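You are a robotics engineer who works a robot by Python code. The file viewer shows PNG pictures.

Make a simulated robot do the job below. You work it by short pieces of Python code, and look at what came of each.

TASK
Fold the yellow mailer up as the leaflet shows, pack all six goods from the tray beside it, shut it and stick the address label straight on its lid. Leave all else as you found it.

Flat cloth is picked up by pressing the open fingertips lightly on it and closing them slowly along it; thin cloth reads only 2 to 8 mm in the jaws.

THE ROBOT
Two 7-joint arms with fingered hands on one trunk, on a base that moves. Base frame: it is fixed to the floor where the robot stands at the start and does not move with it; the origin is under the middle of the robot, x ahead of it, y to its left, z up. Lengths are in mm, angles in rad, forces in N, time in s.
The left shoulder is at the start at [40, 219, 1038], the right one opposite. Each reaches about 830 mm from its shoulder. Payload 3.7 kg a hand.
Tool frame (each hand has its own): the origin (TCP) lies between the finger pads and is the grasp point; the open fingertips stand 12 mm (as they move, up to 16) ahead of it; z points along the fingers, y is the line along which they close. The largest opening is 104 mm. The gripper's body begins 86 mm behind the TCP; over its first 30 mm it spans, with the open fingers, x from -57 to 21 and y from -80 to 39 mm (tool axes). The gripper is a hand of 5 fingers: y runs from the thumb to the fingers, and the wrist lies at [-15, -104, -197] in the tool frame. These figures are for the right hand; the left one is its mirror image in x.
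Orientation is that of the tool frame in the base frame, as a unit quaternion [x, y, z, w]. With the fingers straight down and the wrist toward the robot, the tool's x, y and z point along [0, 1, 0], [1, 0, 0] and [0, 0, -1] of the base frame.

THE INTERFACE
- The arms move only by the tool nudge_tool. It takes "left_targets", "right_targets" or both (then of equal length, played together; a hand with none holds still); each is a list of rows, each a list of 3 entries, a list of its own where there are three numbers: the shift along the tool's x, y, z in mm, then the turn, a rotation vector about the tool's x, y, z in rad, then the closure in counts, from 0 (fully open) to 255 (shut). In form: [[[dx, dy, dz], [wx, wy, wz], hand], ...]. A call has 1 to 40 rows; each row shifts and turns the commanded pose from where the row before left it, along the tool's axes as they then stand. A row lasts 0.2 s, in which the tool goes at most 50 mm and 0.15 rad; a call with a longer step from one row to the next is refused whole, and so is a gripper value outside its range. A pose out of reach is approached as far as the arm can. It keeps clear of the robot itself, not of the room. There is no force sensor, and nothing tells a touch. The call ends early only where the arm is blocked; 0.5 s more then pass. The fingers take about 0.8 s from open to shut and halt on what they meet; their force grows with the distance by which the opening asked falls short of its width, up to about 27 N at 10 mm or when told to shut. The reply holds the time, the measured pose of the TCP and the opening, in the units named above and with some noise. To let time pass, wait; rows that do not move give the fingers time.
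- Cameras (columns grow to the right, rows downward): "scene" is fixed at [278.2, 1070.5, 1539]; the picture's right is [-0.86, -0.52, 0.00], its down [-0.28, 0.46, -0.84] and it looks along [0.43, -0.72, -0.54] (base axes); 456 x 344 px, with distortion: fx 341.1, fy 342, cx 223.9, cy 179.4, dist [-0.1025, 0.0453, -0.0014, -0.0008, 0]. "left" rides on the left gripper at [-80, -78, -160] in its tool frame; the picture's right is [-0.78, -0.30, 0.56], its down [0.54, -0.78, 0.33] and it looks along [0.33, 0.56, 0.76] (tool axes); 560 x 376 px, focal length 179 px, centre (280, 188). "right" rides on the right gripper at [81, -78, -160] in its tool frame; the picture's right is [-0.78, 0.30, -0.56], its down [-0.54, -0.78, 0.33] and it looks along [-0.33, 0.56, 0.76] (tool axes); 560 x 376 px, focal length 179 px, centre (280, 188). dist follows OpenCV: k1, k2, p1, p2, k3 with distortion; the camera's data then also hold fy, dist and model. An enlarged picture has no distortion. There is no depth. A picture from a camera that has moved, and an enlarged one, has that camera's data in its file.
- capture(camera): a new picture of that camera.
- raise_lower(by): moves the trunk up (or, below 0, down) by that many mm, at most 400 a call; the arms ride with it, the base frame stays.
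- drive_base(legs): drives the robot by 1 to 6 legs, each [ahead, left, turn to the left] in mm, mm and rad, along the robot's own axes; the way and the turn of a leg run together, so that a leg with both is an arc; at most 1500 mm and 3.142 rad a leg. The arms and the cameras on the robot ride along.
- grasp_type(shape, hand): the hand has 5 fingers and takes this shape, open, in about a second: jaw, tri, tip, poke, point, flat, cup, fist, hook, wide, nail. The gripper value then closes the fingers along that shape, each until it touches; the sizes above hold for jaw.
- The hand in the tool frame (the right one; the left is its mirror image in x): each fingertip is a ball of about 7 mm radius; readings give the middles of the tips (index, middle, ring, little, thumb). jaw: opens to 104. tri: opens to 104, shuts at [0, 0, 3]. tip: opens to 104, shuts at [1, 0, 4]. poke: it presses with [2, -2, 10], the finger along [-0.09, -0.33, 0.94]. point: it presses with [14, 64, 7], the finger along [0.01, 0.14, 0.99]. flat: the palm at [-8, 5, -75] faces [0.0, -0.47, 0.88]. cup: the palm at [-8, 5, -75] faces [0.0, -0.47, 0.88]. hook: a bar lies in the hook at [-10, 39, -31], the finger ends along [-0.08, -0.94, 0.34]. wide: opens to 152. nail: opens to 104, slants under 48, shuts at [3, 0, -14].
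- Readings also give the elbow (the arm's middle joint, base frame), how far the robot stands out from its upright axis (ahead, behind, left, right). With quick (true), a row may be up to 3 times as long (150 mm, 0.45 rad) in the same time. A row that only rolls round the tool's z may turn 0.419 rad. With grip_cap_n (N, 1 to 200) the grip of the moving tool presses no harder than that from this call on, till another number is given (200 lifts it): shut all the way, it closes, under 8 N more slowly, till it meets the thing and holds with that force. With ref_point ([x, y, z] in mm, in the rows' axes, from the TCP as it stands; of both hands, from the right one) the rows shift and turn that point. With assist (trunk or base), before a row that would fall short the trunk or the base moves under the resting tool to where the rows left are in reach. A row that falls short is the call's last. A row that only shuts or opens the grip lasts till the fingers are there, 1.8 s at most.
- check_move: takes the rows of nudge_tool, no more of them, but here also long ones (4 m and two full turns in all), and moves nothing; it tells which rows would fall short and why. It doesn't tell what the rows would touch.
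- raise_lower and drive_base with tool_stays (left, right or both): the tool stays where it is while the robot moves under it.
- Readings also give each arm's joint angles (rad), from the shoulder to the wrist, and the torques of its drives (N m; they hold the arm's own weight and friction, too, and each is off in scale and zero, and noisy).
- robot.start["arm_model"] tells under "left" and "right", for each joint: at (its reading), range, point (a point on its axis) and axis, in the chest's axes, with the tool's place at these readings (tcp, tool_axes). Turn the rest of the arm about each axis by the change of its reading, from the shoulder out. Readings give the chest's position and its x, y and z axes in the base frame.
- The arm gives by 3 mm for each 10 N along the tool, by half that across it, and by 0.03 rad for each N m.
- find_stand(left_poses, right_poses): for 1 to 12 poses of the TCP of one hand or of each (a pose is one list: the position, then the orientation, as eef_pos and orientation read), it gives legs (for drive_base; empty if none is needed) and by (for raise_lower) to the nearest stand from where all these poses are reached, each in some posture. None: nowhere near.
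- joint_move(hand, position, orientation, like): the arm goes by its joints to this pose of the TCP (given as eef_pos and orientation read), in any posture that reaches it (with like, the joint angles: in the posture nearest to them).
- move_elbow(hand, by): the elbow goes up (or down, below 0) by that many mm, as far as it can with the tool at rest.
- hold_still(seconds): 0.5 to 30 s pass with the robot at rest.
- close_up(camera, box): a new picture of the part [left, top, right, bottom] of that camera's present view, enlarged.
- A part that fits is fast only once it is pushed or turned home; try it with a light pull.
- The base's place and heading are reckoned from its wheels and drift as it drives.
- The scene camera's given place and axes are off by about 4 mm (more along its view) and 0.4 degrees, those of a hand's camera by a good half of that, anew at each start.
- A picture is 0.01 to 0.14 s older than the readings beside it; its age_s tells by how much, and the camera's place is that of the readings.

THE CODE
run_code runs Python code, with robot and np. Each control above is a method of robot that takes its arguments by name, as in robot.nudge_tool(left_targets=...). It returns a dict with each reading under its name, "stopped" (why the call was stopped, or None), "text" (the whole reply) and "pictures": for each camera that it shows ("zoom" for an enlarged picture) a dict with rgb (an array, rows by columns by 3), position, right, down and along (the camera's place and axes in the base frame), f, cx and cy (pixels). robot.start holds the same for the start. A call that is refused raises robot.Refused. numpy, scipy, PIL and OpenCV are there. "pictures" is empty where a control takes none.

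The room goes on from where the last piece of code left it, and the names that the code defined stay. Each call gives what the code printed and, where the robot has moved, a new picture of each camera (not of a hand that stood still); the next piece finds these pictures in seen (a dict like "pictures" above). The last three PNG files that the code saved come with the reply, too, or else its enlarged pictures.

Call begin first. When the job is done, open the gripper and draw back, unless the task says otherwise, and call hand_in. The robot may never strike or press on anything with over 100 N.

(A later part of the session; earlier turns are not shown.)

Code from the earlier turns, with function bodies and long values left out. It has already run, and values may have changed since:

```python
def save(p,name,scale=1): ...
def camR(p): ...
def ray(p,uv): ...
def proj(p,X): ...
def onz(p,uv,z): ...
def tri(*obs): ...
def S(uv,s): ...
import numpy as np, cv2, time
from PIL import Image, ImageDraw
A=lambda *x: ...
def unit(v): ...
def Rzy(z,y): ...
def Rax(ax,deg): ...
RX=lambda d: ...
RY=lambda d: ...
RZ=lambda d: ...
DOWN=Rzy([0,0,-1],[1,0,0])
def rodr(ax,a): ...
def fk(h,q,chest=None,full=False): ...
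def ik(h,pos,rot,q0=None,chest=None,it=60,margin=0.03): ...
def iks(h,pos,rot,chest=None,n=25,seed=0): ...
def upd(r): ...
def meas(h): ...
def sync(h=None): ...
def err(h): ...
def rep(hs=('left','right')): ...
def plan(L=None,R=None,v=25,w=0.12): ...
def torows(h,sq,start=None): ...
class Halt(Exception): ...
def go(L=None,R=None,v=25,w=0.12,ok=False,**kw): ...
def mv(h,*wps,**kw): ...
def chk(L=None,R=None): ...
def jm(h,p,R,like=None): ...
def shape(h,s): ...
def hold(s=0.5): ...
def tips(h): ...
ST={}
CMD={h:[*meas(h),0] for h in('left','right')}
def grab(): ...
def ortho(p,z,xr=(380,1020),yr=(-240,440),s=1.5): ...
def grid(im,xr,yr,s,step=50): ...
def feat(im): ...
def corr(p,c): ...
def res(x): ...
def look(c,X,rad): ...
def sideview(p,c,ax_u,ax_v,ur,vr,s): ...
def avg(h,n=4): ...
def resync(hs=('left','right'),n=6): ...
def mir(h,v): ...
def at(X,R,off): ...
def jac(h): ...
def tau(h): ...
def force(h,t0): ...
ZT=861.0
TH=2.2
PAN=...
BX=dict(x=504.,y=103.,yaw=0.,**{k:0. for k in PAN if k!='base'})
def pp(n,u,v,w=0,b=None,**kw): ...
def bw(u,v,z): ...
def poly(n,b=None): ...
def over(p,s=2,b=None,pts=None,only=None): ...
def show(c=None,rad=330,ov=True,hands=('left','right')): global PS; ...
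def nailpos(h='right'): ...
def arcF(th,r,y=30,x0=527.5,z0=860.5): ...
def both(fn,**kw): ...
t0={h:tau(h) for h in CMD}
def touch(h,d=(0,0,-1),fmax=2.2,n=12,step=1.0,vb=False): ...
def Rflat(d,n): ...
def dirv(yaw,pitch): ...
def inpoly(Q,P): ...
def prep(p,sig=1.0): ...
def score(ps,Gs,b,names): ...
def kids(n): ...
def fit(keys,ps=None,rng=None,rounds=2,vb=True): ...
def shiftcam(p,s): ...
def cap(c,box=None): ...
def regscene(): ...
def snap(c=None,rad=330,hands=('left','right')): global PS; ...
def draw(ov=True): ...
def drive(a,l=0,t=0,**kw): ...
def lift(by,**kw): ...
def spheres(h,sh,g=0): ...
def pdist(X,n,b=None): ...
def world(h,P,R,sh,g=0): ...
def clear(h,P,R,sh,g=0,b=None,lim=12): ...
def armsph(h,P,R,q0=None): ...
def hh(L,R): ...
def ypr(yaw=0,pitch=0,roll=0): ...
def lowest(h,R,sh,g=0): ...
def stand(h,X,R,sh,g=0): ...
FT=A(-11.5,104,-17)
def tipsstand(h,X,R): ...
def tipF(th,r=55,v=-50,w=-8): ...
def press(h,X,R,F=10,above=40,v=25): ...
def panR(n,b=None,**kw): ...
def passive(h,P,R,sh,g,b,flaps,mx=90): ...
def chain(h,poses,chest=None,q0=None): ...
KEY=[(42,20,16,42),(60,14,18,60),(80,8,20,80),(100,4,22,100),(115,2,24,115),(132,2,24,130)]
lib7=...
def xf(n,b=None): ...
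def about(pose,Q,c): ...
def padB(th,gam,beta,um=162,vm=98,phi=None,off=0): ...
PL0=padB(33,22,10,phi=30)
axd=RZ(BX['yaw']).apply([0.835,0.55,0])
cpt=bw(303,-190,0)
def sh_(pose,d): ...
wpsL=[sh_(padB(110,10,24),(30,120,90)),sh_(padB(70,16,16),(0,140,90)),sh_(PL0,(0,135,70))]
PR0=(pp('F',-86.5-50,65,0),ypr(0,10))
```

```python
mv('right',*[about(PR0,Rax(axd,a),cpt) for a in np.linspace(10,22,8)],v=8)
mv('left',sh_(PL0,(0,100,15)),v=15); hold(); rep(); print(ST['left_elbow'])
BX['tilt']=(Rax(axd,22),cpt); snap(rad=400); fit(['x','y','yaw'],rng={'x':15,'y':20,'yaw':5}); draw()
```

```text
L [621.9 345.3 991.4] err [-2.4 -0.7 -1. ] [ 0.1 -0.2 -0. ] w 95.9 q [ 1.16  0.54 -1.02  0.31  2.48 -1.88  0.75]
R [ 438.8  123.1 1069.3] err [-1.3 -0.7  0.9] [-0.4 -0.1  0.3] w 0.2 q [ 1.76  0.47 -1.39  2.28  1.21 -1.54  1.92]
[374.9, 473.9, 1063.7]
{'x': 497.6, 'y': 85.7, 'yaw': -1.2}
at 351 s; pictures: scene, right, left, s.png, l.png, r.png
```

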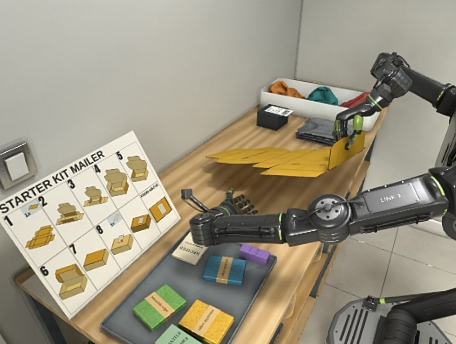

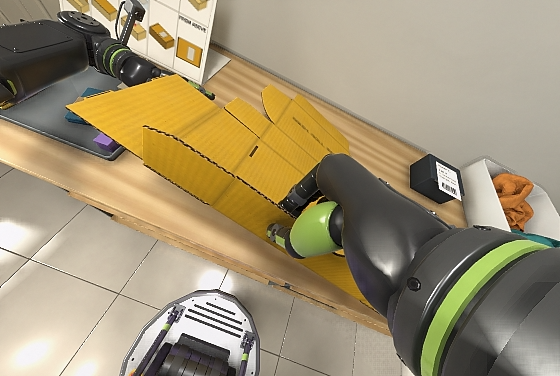

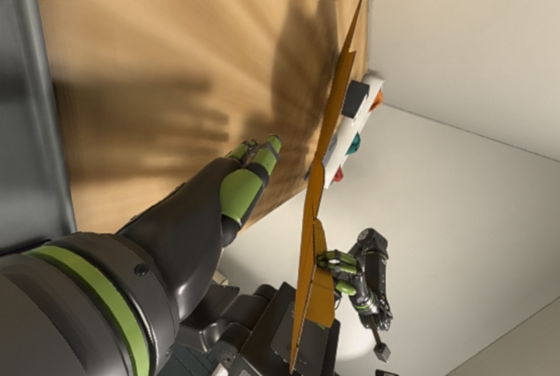

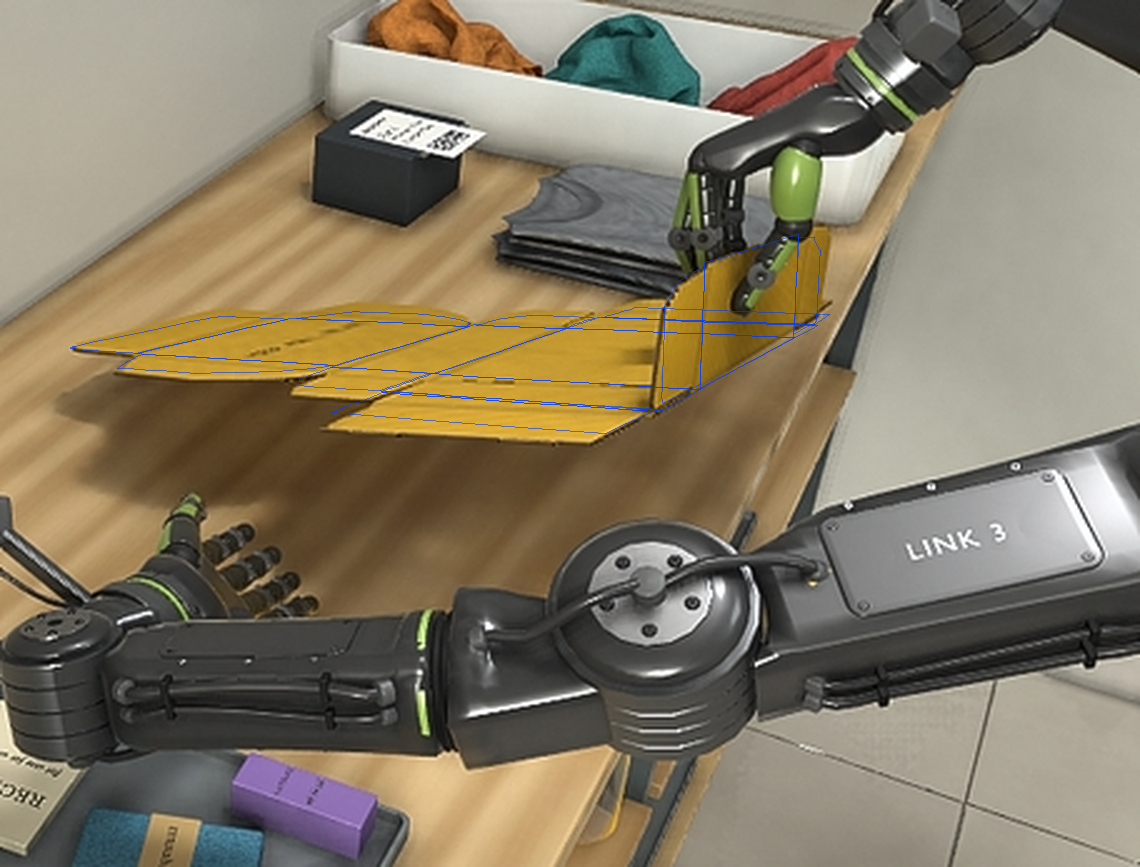

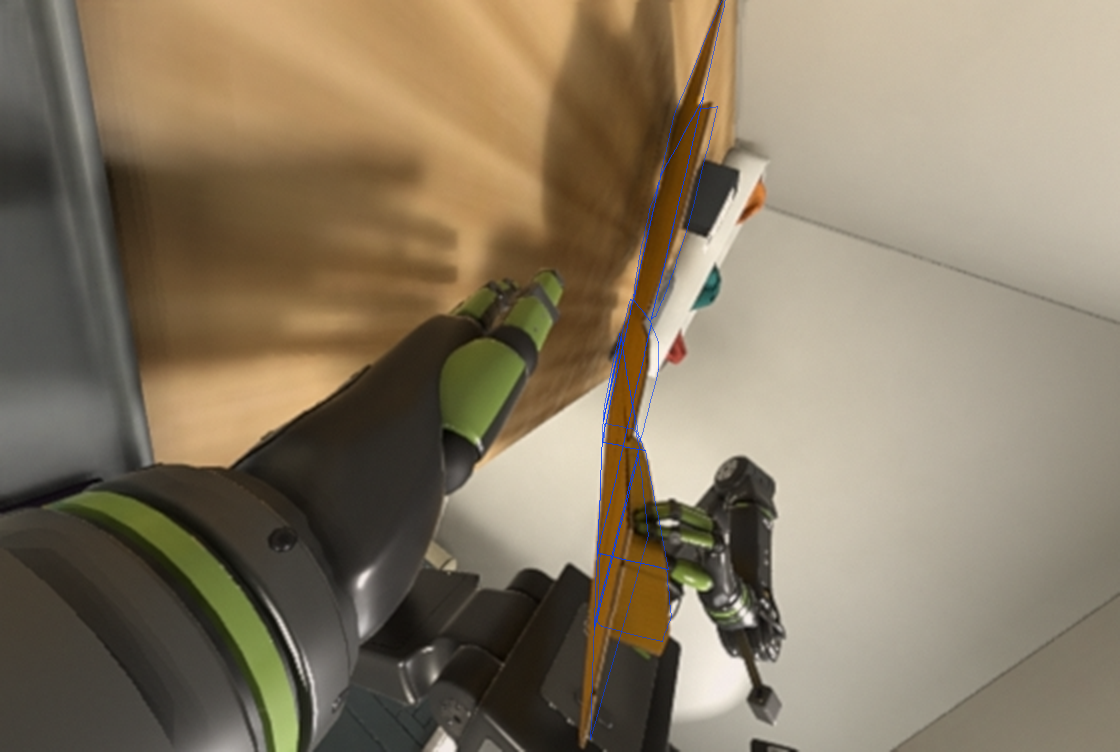

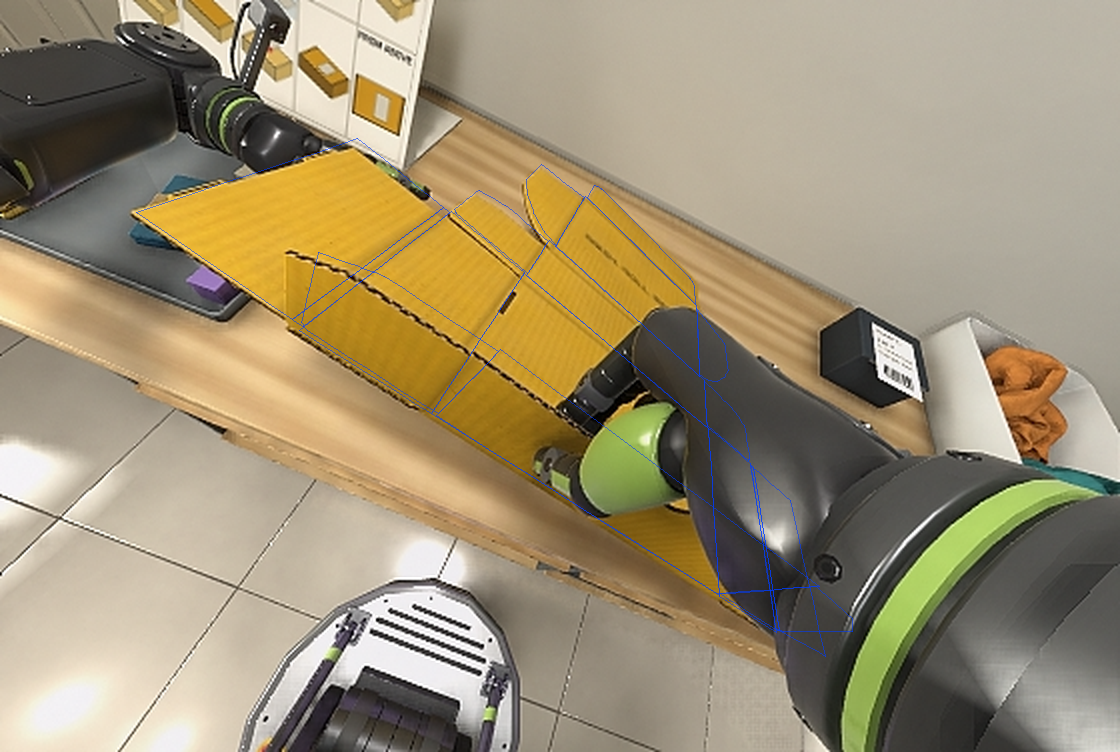

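```python
BX.update(x=498.5,y=98,yaw=-0.5,tilt=None)
PL0=padB(33,22,10,phi=30)
mv('left',sh_(PL0,(0,0,0)),v=10); hold(); rep(['left']); print(ST['left_elbow'])
cF=bw(-86.5,0,0); Qf=RY(-12)
PRe=about(PR0,Qf,cF); PRe=(PRe[0]+A(3,0,2),RY(-4)*PR0[1])
mv('right',*[about(PR0,Rax(axd,a),cpt) for a in np.linspace(22,10,8)],v=8)
mv('right',(PRe[0],PRe[1],255),v=6,w=0.04,grip_cap_n=8); hold(); rep()
BX['tilt']=(Qf,cF); snap(rad=400); draw()
```

```text
L [629.7 234.8 977. ] err [ 0.  -0.1 -0.4] [0.2 0.1 0.5] w 95.9 q [ 1.06  0.48 -0.97  0.64  2.45 -1.61  0.87]
[367.5, 454.3, 1033.0]
L [628.5 235.8 977.5] err [-1.2  0.9  0.1] [0.1 0.2 0.4] w 95.9 q [ 1.06  0.5  -0.96  0.68  2.45 -1.59  0.91]
R [401.6 164.4 913.6] err [-1.6 -0.2  0.9] [0.3 0.1 0. ] w 0.2 q [ 1.57 -0.05 -1.85  2.25  0.7  -1.94  2.23]
at 362 s; pictures: scene, right, left, s.png, l.png, r.png
```

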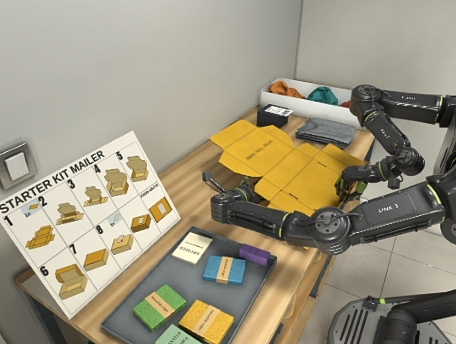

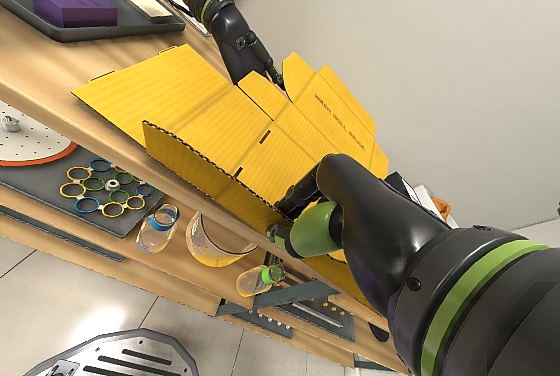

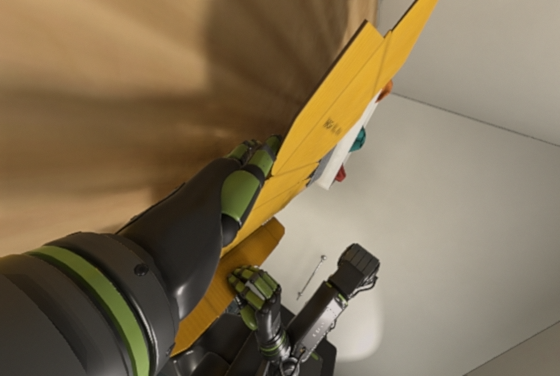

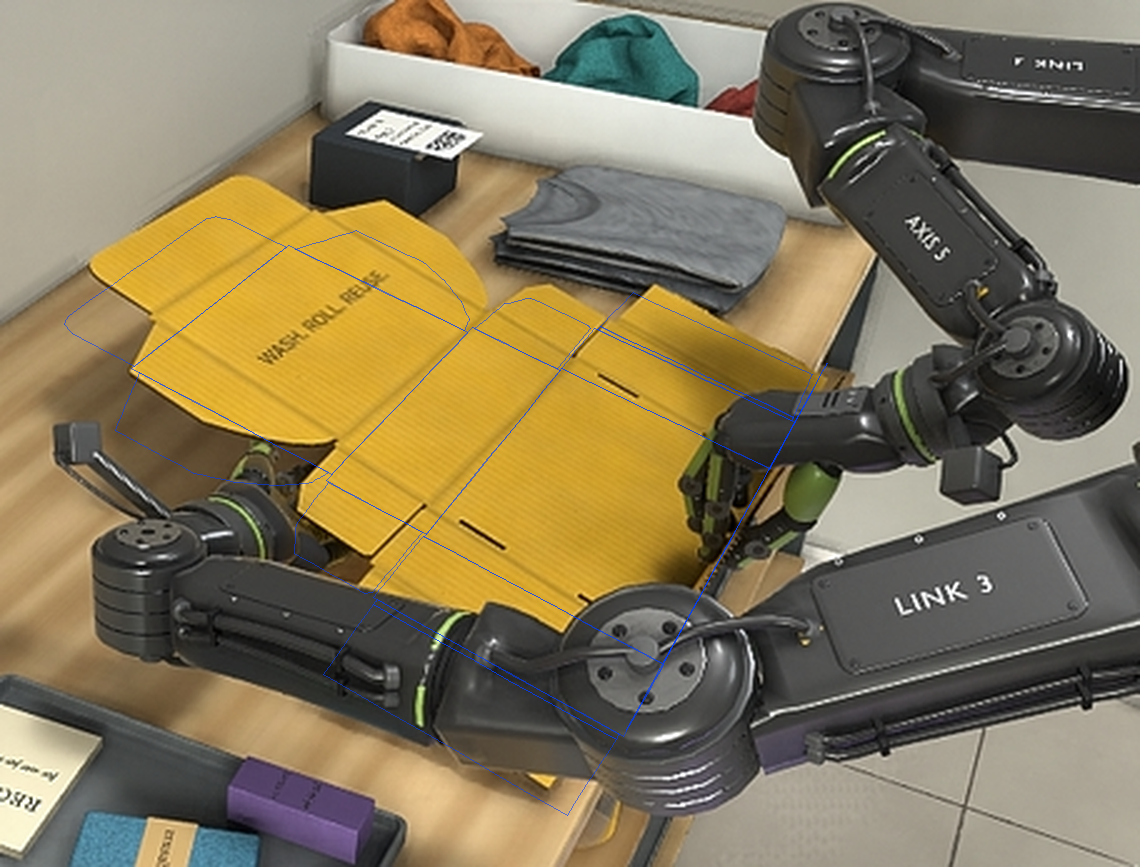

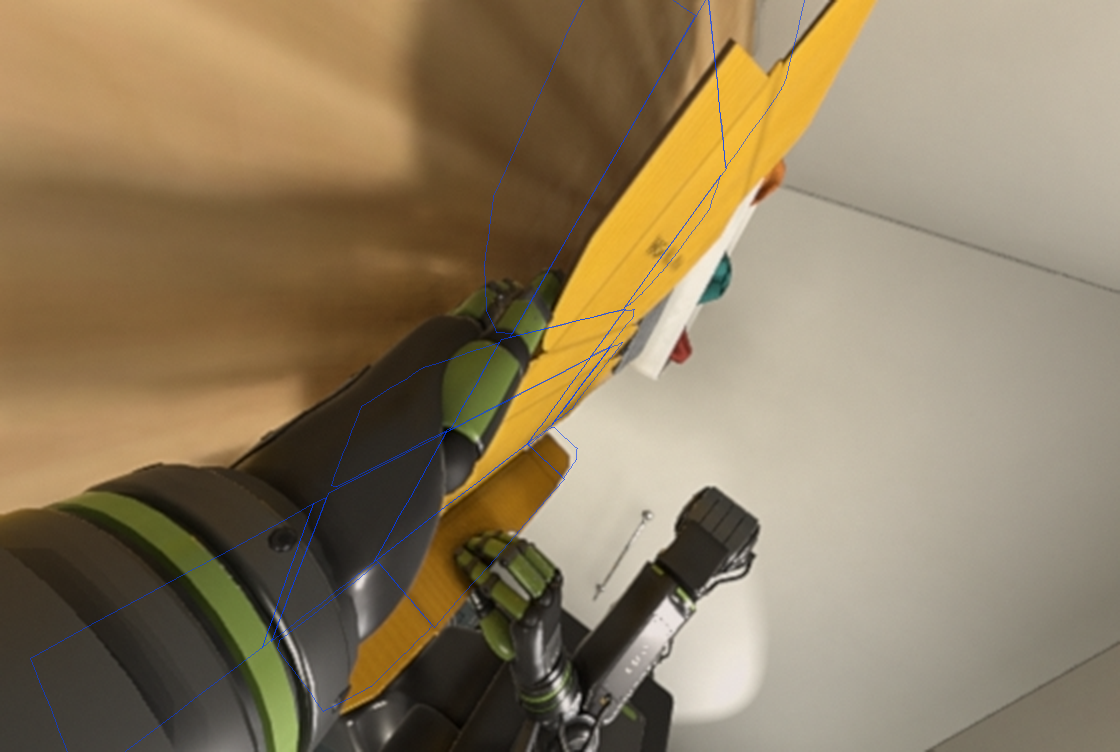

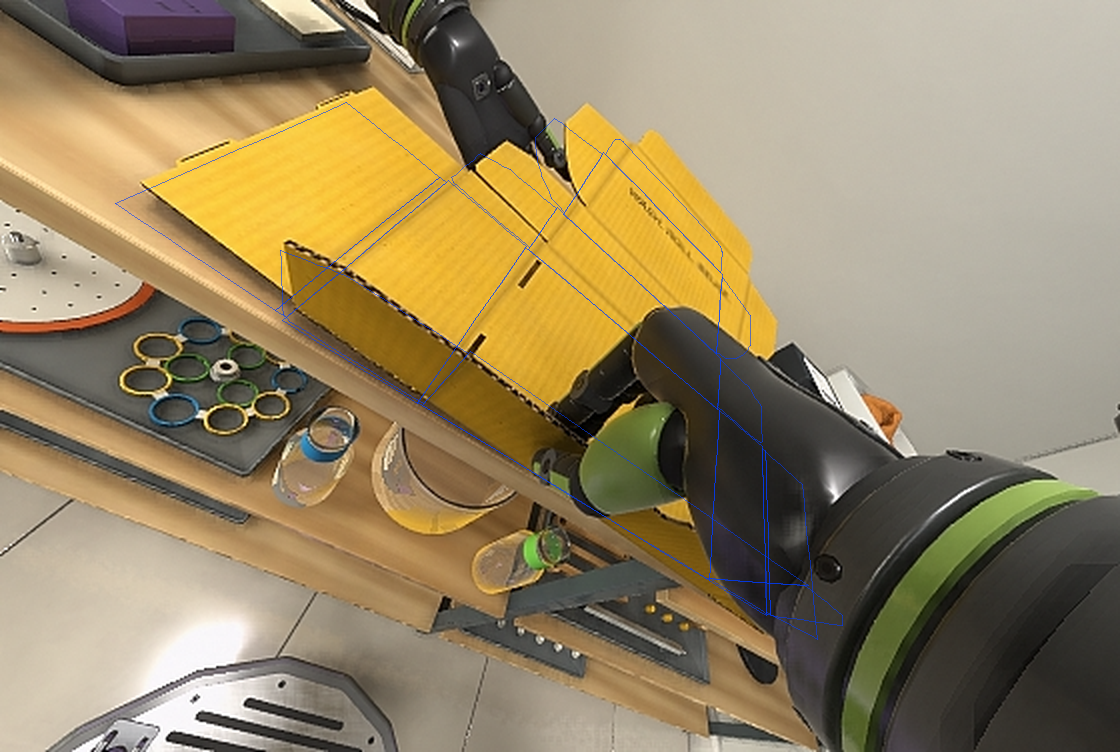

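```python
go(L=[(CMD['left'][0]+A(10,0,0),)],R=[(CMD['right'][0]+A(10,0,-1),)],v=4)
BX.update(x=507,y=96,tilt=None)
mv('right',(None,None,220),(None,None,190)); mv('right',(None,None,150),grip_cap_n=200); hold()
mv('right',(CMD['right'][0]+A(-12,0,70),),v=12)
RH=ypr(25,2)
P=tipsstand('right',bw(0,25,TH),RH)
mv('right',(P+A(-20,0,125),RH),(P+A(-3,0,60),RH),v=15); hold(); t0['right']=tau('right'); rep(['right'])
snap(rad=400); Image.fromarray(PS['scene']['rgb']).save('a.png')
mv('right',(P+A(0,0,-6),RH),v=4); hold(); print(force('right',t0['right']),err('right'))
BX['B']=35; snap(rad=400); fit(['x','y','yaw','B','lid','wL','eBL'],rng={'x':12,'y':15,'yaw':5,'wL':30,'eBL':30}); draw()
```

```text
R [503.3 121.4 935.4] err [-0.9  0.4  0.8] [0.1 0.1 0.3] w 40.7 q [ 1.57  0.44 -1.69  2.09  0.84 -1.27  1.37]
[ 1.314  1.077 11.455] (array([-0.518,  2.301,  6.369]), array([-0.111,  0.399,  0.251]))
{'x': 497.8, 'y': 79.0, 'yaw': -5.0, 'B': 20.4, 'lid': -1.0, 'wL': 23.4, 'eBL': 19.8}
at 377 s; pictures: scene, right, left, s.png, l.png, r.png
```

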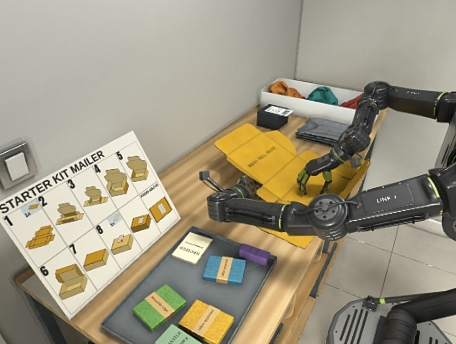

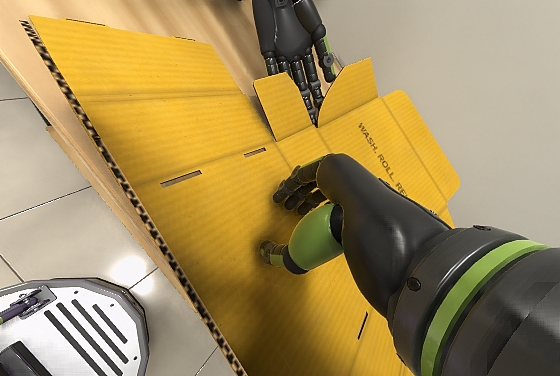

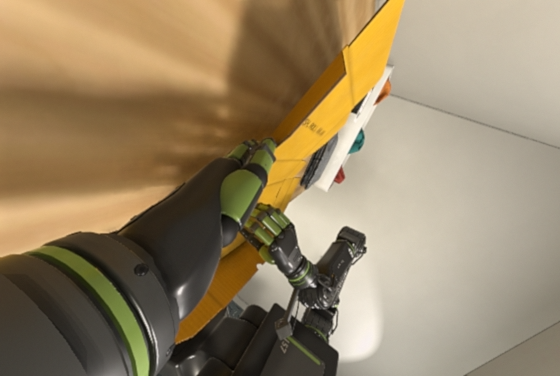

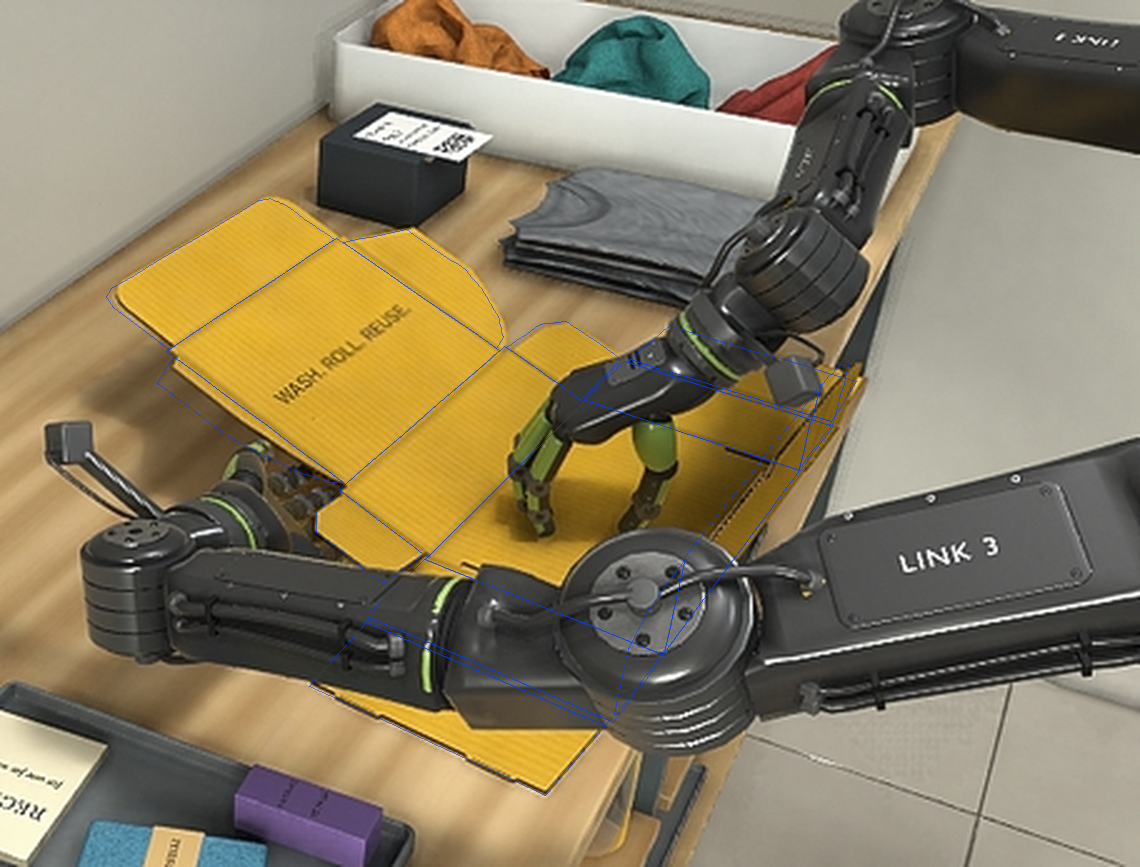

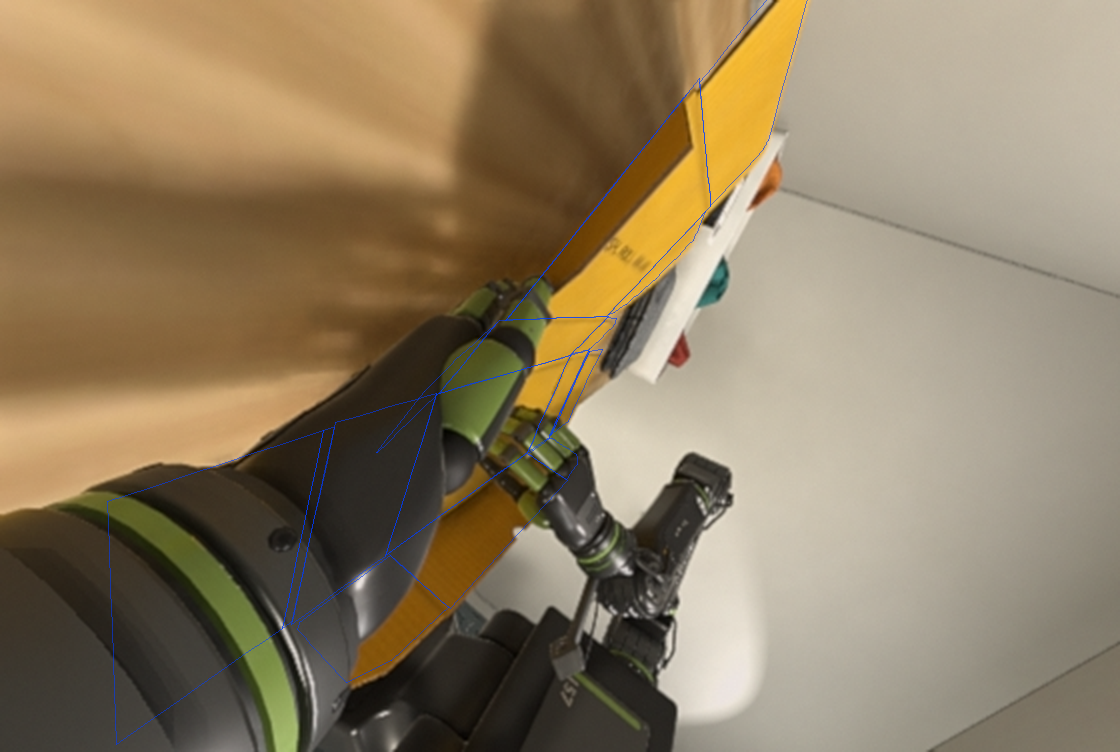

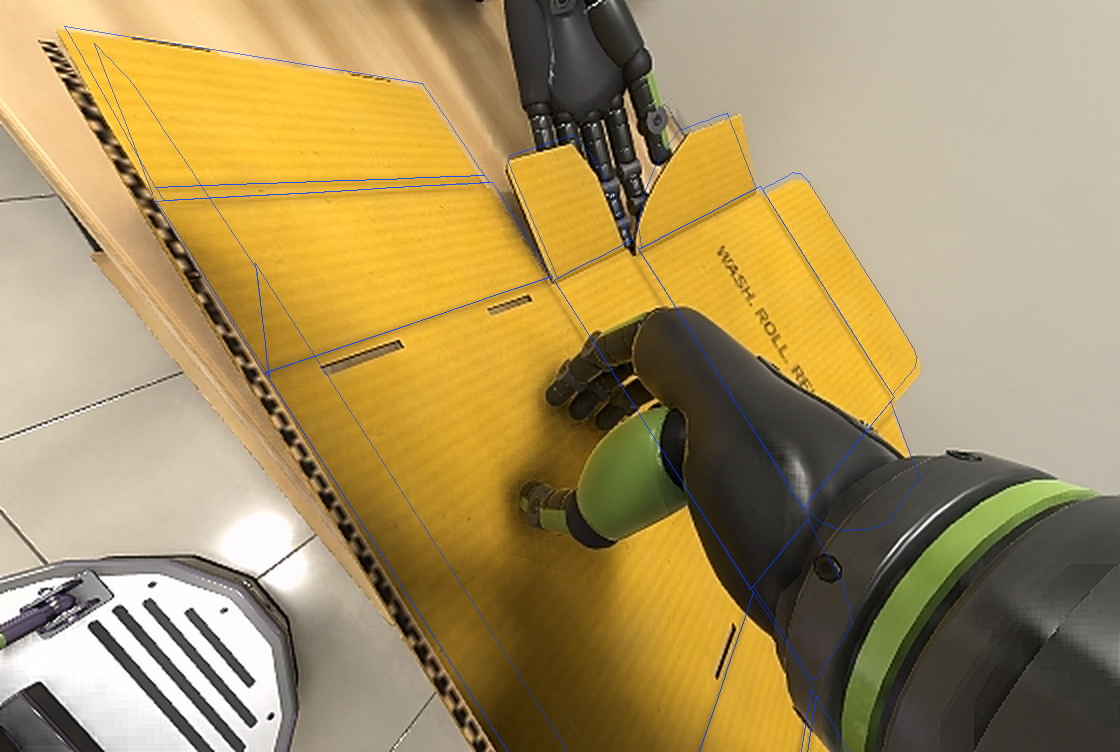

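```python
fit(['F'],rng={'F':12})
mv('right',(CMD['right'][0]+A(0,0,-3.5),),v=3); hold(); print(force('right',t0['right']))
Rb,tb=xf('B'); print('tips in B frame',((tips('left')-tb)@Rb).round(0))
P1=padB(24,22,10,phi=26,um=160,vm=98); print(clear('left',*P1,'flat',0,dict(BX,B=24),15),P1[0]+P1[1].apply([15,-104,-197]))
mv('left',(CMD['left'][0]+A(0,0,-8),),P1,v=5,w=0.04); hold(); t0['left']=tau('left')
print('tips in B frame',((tips('left')-tb)@Rb).round(0))
KEY=np.array([(24,22,10,26),(42,17,14,42),(60,12,17,60),(80,7,19,80),(100,4,20,100),(115,2,22,115),(135,2,22,133)],float)
def padK(th,off=0):
    g,b,p=[np.interp(th,KEY[:,0],KEY[:,i]) for i in(1,2,3)]; return padB(th,g,b,phi=p,um=160,off=off)
mv('left',*[padK(t) for t in np.linspace(24,62,12)],v=6,w=0.06); hold(); rep(); print(force('left',t0['left']),force('right',t0['right']))
BX['B']=58; snap(rad=400); fit(['x','y','yaw','B','lid','wL','eBL'],rng={'wL':30,'eBL':30}); draw()
```

```text
{'F': 82.4}
[ 1.591 -1.834 18.746]
tips in B frame [[188. 139.   1.]
 [166. 132.  -9.]
 [146. 141.  -8.]
 [124. 165.   2.]
 [212. 174.  26.]]
{'B': (-1.3, 'little3'), 'lid': (2.0, 'index2'), 'eBL': (-3.1, 'palm'), 'wL': (-9.5, 'thumb2'), 'table': (2.3, 'ring3')} [696.534 421.932 958.167]
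STOP None | clock: 380.1
left_eef_pos: [642.8, 221.7, 968.5]
left_orientation: [-0.261, -0.477, 0.839, -0.025]
left_width: 95.9
left_shape: flat
left_fingertips: [[-12.1, 96.3, -24.3], [11.2, 105.7, -20.6], [32.6, 97.4, -22.4], [54.7, 75.6, -35.9], [-34.5, 58.6, -46.9]]
left_joint angles: [1.206, 0.23, -0.942, 0.093, 2.325, -1.831, 0.721]
left_joint torques: [18.02, -1.53, 1.45, 5.15, 1.37, -0.91, -0.24]
left_elbow: [408.6, 380.2, 1063.4]
left hand out of reach, approached as far as the arm can: row 6 (row 
L [642.8 221.7 968.5] err [-3.9 17.3  2. ] [ 0.3 -2.1  3.1] w 95.9 q [ 1.21  0.23 -0.94  0.09  2.33 -1.83  0.72]
Traceback (most recent call last):
  File "code41", line 6, in <module>
    mv('left',(CMD['left'][0]+A(0,0,-8),),P1,v=5,w=0.04); hold(); t0['left']=tau('left')
    ~~^^^^^^^^^^^^^^^^^^^^^^^^^^^^^^^^^^^^^^^^^^^^^^^^^^
Halt
at 380 s; pictures: scene, left
```

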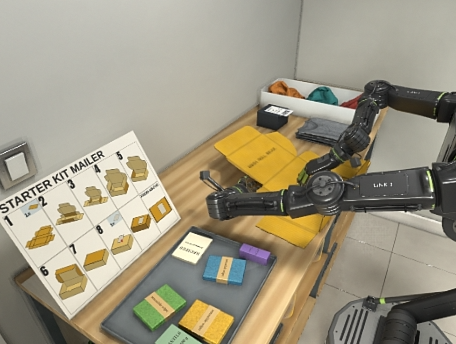

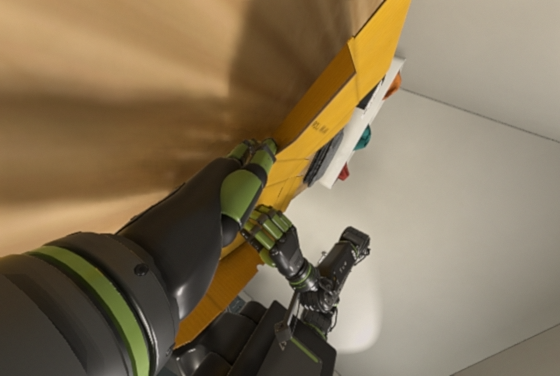

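```python
KEY=np.array([(26,22,-3,28),(42,18,3,42),(60,13,10,60),(80,8,16,80),(100,4,20,100),(115,2,22,115),(135,2,22,133)],float)
ths=[26,42,60,80,100,115,130]
for t,(q,e,m) in zip(ths,chain('left',[padK(t) for t in ths])):
    P,R=padK(t); print(t,q,round(e,3),round(m,2),(P+R.apply([15,-104,-197])).round(0),clear('left',P,R,'flat',0,dict(BX,B=t,wL=45,eBL=30),6))
print(chk(L=[padK(t) for t in ths]))
mv('left',padK(26),v=5,w=0.04); hold(); t0['left']=tau('left')
Rb,tb=xf('B',dict(BX,B=26)); print('tips in B frame',((tips('left')-tb)@Rb).round(0))
mv('left',*[padK(t) for t in np.linspace(26,62,12)],v=6,w=0.06); hold(); rep(); print(force('left',t0['left']),force('right',t0['right']))
BX['B']=58; snap(rad=400); fit(['x','y','yaw','B','lid','wL','eBL'],rng={'wL':30,'eBL':30}); draw()
```

```text
Traceback (most recent call last):
  File "code42", line 4, in <module>
    for t,(q,e,m) in zip(ths,chain('left',[padK(t) for t in ths])):
                                           ^^^^
NameError: name 'padK' is not defined
at 380 s; pictures: none, as the robot has not moved
```

```python
def padK(th,off=0):
    g,b,p=[np.interp(th,KEY[:,0],KEY[:,i]) for i in(1,2,3)]; return padB(th,g,b,phi=p,um=160,off=off)
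ths=[26,42,60,80,100,115,130]
res_=chain('left',[padK(t) for t in ths],q0=A(1.06,0.5,-0.96,0.68,2.45,-1.59,0.91))
for t,(q,e,m) in zip(ths,res_):
    P,R=padK(t); print(t,q,round(e,3),round(m,2),(P+R.apply([15,-104,-197])).round(0),clear('left',P,R,'flat',0,dict(BX,B=t,wL=45,eBL=30),6))
print(chk(L=[padK(t) for t in ths]))
assert max(x[1] for x in res_)<0.01
mv('left',padK(26),v=5,w=0.04); hold(); t0['left']=tau('left')
Rb,tb=xf('B',dict(BX,B=26)); print('tips in B frame',((tips('left')-tb)@Rb).round(0))
mv('left',*[padK(t) for t in np.linspace(26,62,12)],v=6,w=0.06); hold(); rep(); print(force('left',t0['left']),force('right',t0['right']))
BX['B']=58; snap(rad=400); fit(['x','y','yaw','B','lid','wL','eBL'],rng={'wL':30,'eBL':30}); draw()
```

```text
26 [ 0.936  0.476 -0.905  0.746  2.517 -1.436  0.891] 0.0 0.35 [641. 430. 933.] {'B': (-3.5, 'little3'), 'lid': (4.1, 'index2'), 'eBL': (-3.5, 'little3'), 'wL': (4.1, 'index2'), 'table': (1.6, 'little3')}
42 [ 0.988  0.443 -0.894  0.659  2.481 -1.599  0.652] 0.0 0.38 [654. 434. 946.] {'B': (-4.8, 'little3'), 'lid': (3.6, 'index2'), 'eBL': (-4.8, 'little3'), 'wL': (3.6, 'index2')}
60 [ 1.026  0.458 -0.9    0.693  2.408 -1.7    0.393] 0.001 0.31 [660. 434. 972.] {'B': (-0.4, 'little3'), 'lid': (2.5, 'index2'), 'eBL': (-2.2, 'little3'), 'wL': (2.5, 'index2')}
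80 [ 1.002  0.56  -0.897  0.935  2.321 -1.661  0.178] 0.001 0.35 [ 645.  431. 1005.] {'B': (-0.1, 'ring3'), 'lid': (1.6, 'index2'), 'eBL': (0.0, 'little3'), 'wL': (1.6, 'index2')}
100 [ 0.927  0.693 -0.87   1.235  2.224 -1.532 -0.013] 0.0 0.48 [ 607.  428. 1027.] {'B': (-1.8, 'ring3'), 'lid': (0.7, 'index3'), 'eBL': (0.6, 'ring3'), 'wL': (0.5, 'thumb3')}
115 [ 0.833  0.794 -0.833  1.452  2.145 -1.391 -0.165] 0.0 0.62 [ 569.  428. 1031.] {'B': (-2.6, 'ring3'), 'lid': (-0.1, 'index3'), 'eBL': (0.0, 'ring3'), 'wL': (-0.6, 'thumb3')}
130 [ 0.693  0.875 -0.778  1.611  2.097 -1.229 -0.36 ] 0.0 0.77 [ 529.  431. 1015.] {'B': (-3.0, 'ring3'), 'lid': (0.5, 'index3'), 'eBL': (-0.2, 'ring3'), 'wL': (0.7, 'thumb3')}
every row is in reach
left fingertips at the last pose, as now bent (base frame): [[536.0, 175.0, 946.0], [553.0, 172.0, 927.0], [562.0, 187.0, 912.0], [571.0, 218.0, 901.0], [512.0, 210.0, 971.0]]
tips in B frame [[184. 111. -17.]
 [161. 101. -24.]
 [139. 108. -20.]
 [115. 128. -10.]
 [205. 152.   4.]]
L [577.7 226.  979.9] err [-1.1  0.6 -0.3] [-0.4  0.1  0.2] w 96.2 q [ 1.    0.45 -0.8   0.72  2.33 -1.72  0.39]
R [506.2 120.4 875.8] err [-1.  -0.6 10.7] [-0.2  0.9  0.7] w 40.6 q [ 1.48  0.42 -1.79  2.02  0.71 -1.19  1.4 ]
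[-4.1   -4.035 -6.032] [-2.924 -5.672 20.01 ]
{'x': 488.3, 'y': 73.0, 'yaw': -6.9, 'B': 71.1, 'lid': -6.4, 'wL': 1.2, 'eBL': 4.8}
at 387 s; pictures: scene, left, s.png, l.png, r.png
```

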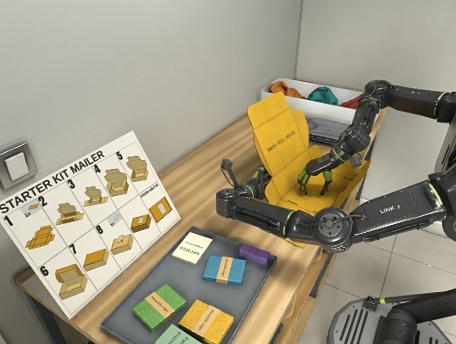

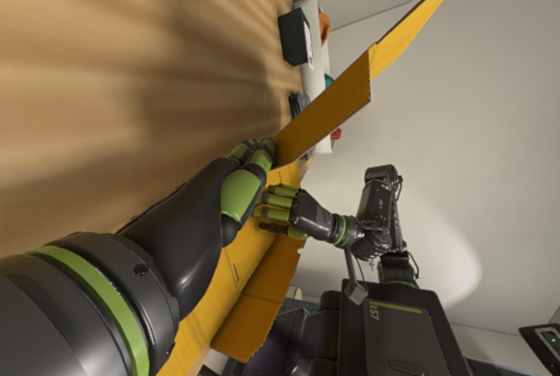

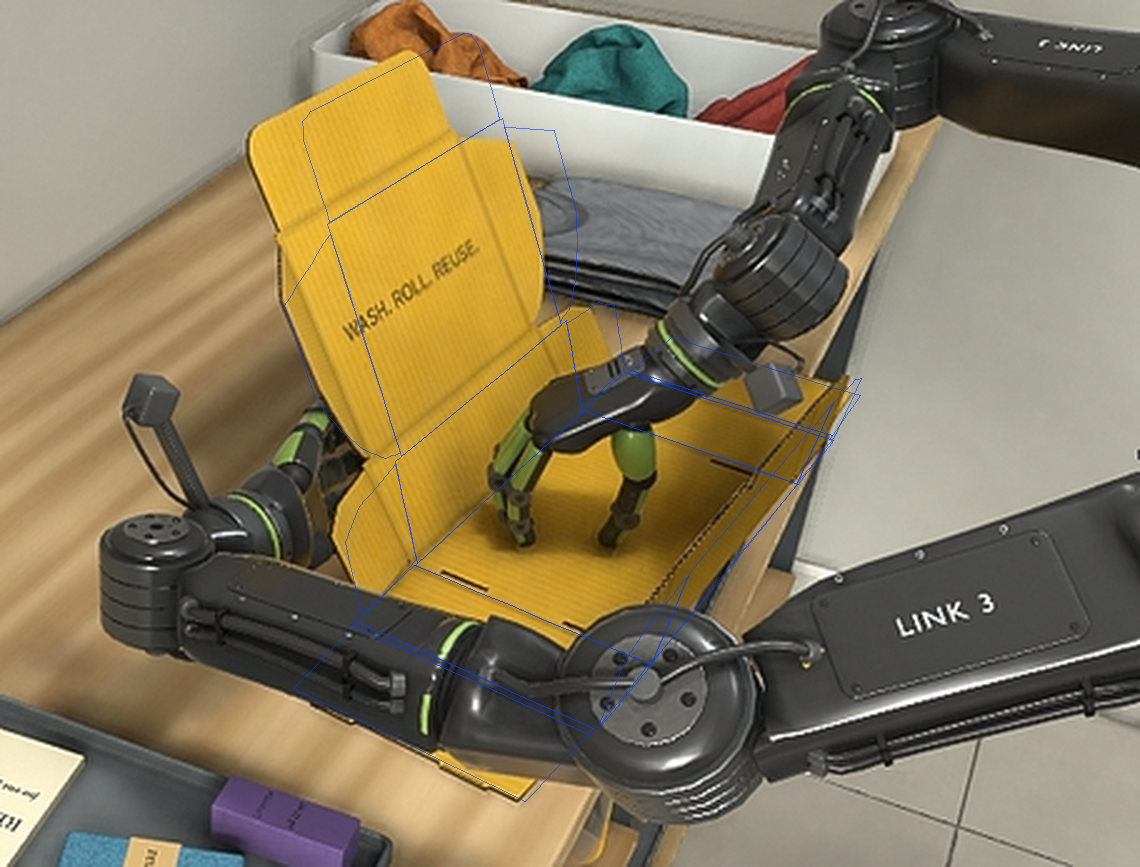

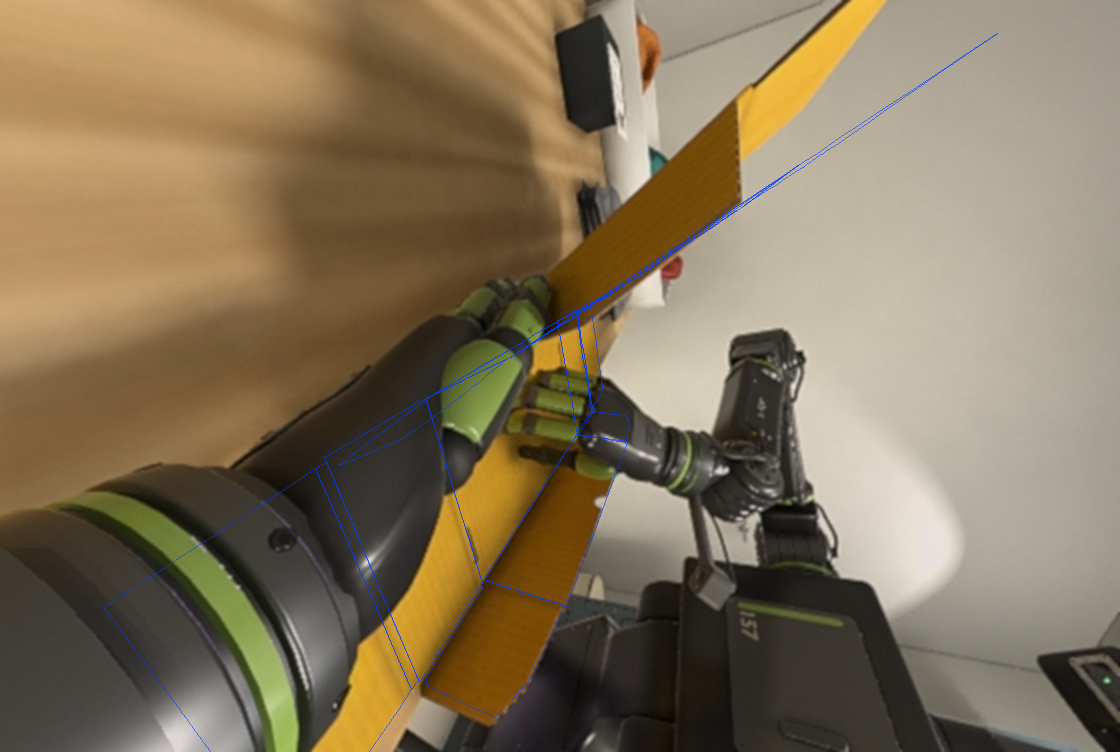

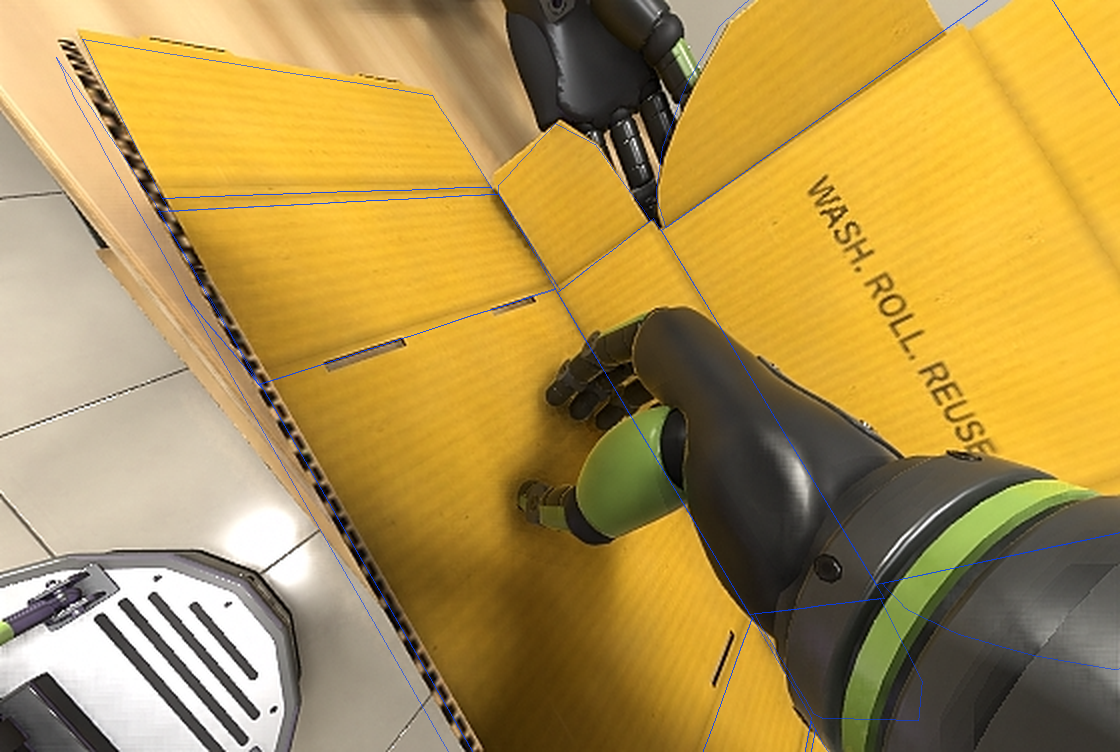

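```python
lib8=r'''
def fit2(sig,ps=None,n=60,gens=(8,6,6),seed=0,vb=True):
    ps=list(PS.values()) if ps is None else ps; keys=list(sig); rs=np.random.RandomState(seed)
    m0=A([BX[k] for k in keys]); s0=A([sig[k] for k in keys]); m=m0.copy(); C=np.diag(s0**2)
    names=list(PAN) if any(k in('x','y','yaw') for k in keys) else sorted(set(sum([kids(k) for k in keys],[])))
    for bl,ng in zip((3.0,1.8,1.1),gens):
        Gs=[prep(p,bl) for p in ps]
        f=lambda x:score(ps,Gs,dict(BX,**dict(zip(keys,x))),names)-0.6*(((x-m0)/s0)**2).sum()
        for g in range(ng):
            X=rs.multivariate_normal(m,C,n); X[0]=m; sc=A([f(x) for x in X]); E=X[np.argsort(-sc)[:n//5]]
            w=np.log(len(E)+.5)-np.log(np.arange(1,len(E)+1)); w/=w.sum(); D=E-m
            C=0.55*C+0.45*(D.T*w)@D+np.diag((s0*0.03)**2); m=w@E
    BX.update(dict(zip(keys,map(float,m))))
    if vb: print({k:round(BX[k],1) for k in keys})
def sheet(ov=True,name='a.png'):
    ims=[]
    for k,p in PS.items():
        s=1.8 if k=='scene' else 1.5
        ims.append(over(p,s,only=None if ov else ['base']) if ov else Image.fromarray(p['rgb']).resize((int(p['rgb'].shape[1]*s),int(p['rgb'].shape[0]*s)),Image.LANCZOS))
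    W=Image.new('RGB',(1680,ims[0].height+564 if len(ims)>2 else ims[0].height))
    W.paste(ims[0],(0,0))
    if len(ims)==2: W.paste(ims[1],(840,0))
    else:
        for i,I in enumerate(ims[1:]): W.paste(I,(840*i,ims[0].height))
    W.save(name)
'''
open('lib8.py','w').write(lib8); exec(lib8)
BX.update(x=495,y=77,yaw=-5.5,B=57,lid=0,wL=28,eBL=20,F=84)
t=time.time(); fit2(dict(x=4,y=4,yaw=1.2,B=4,lid=3,wL=8,eBL=8,F=3)); print(time.time()-t)
Rb,tb=xf('B'); print('tips in B frame',((tips('left')-tb)@Rb).round(0))
for B in (80,88,95): print(B,clear('right',*meas('right'),'jaw',150,dict(BX,B=B),25))
draw()
```

```text
{'x': 491.3, 'y': 76.5, 'yaw': -6.7, 'B': 57.4, 'lid': 2.1, 'wL': 19.0, 'eBL': 13.3, 'F': 84.9}
24.243809938430786
tips in B frame [[186. 113.  -8.]
 [163. 107. -15.]
 [143. 119. -12.]
 [123. 146.  -5.]
 [215. 150.   5.]]
80 {'base': (2.1, 'middle3'), 'table': (4.3, 'middle3')}
88 {'base': (2.1, 'middle3'), 'B': (17.1, 'little1'), 'lid': (21.0, 'little1'), 'table': (4.3, 'middle3')}
95 {'base': (2.1, 'middle3'), 'B': (9.4, 'little1'), 'lid': (10.7, 'palm'), 'table': (4.3, 'middle3')}
at 387 s; pictures: s.png, l.png, r.png
```

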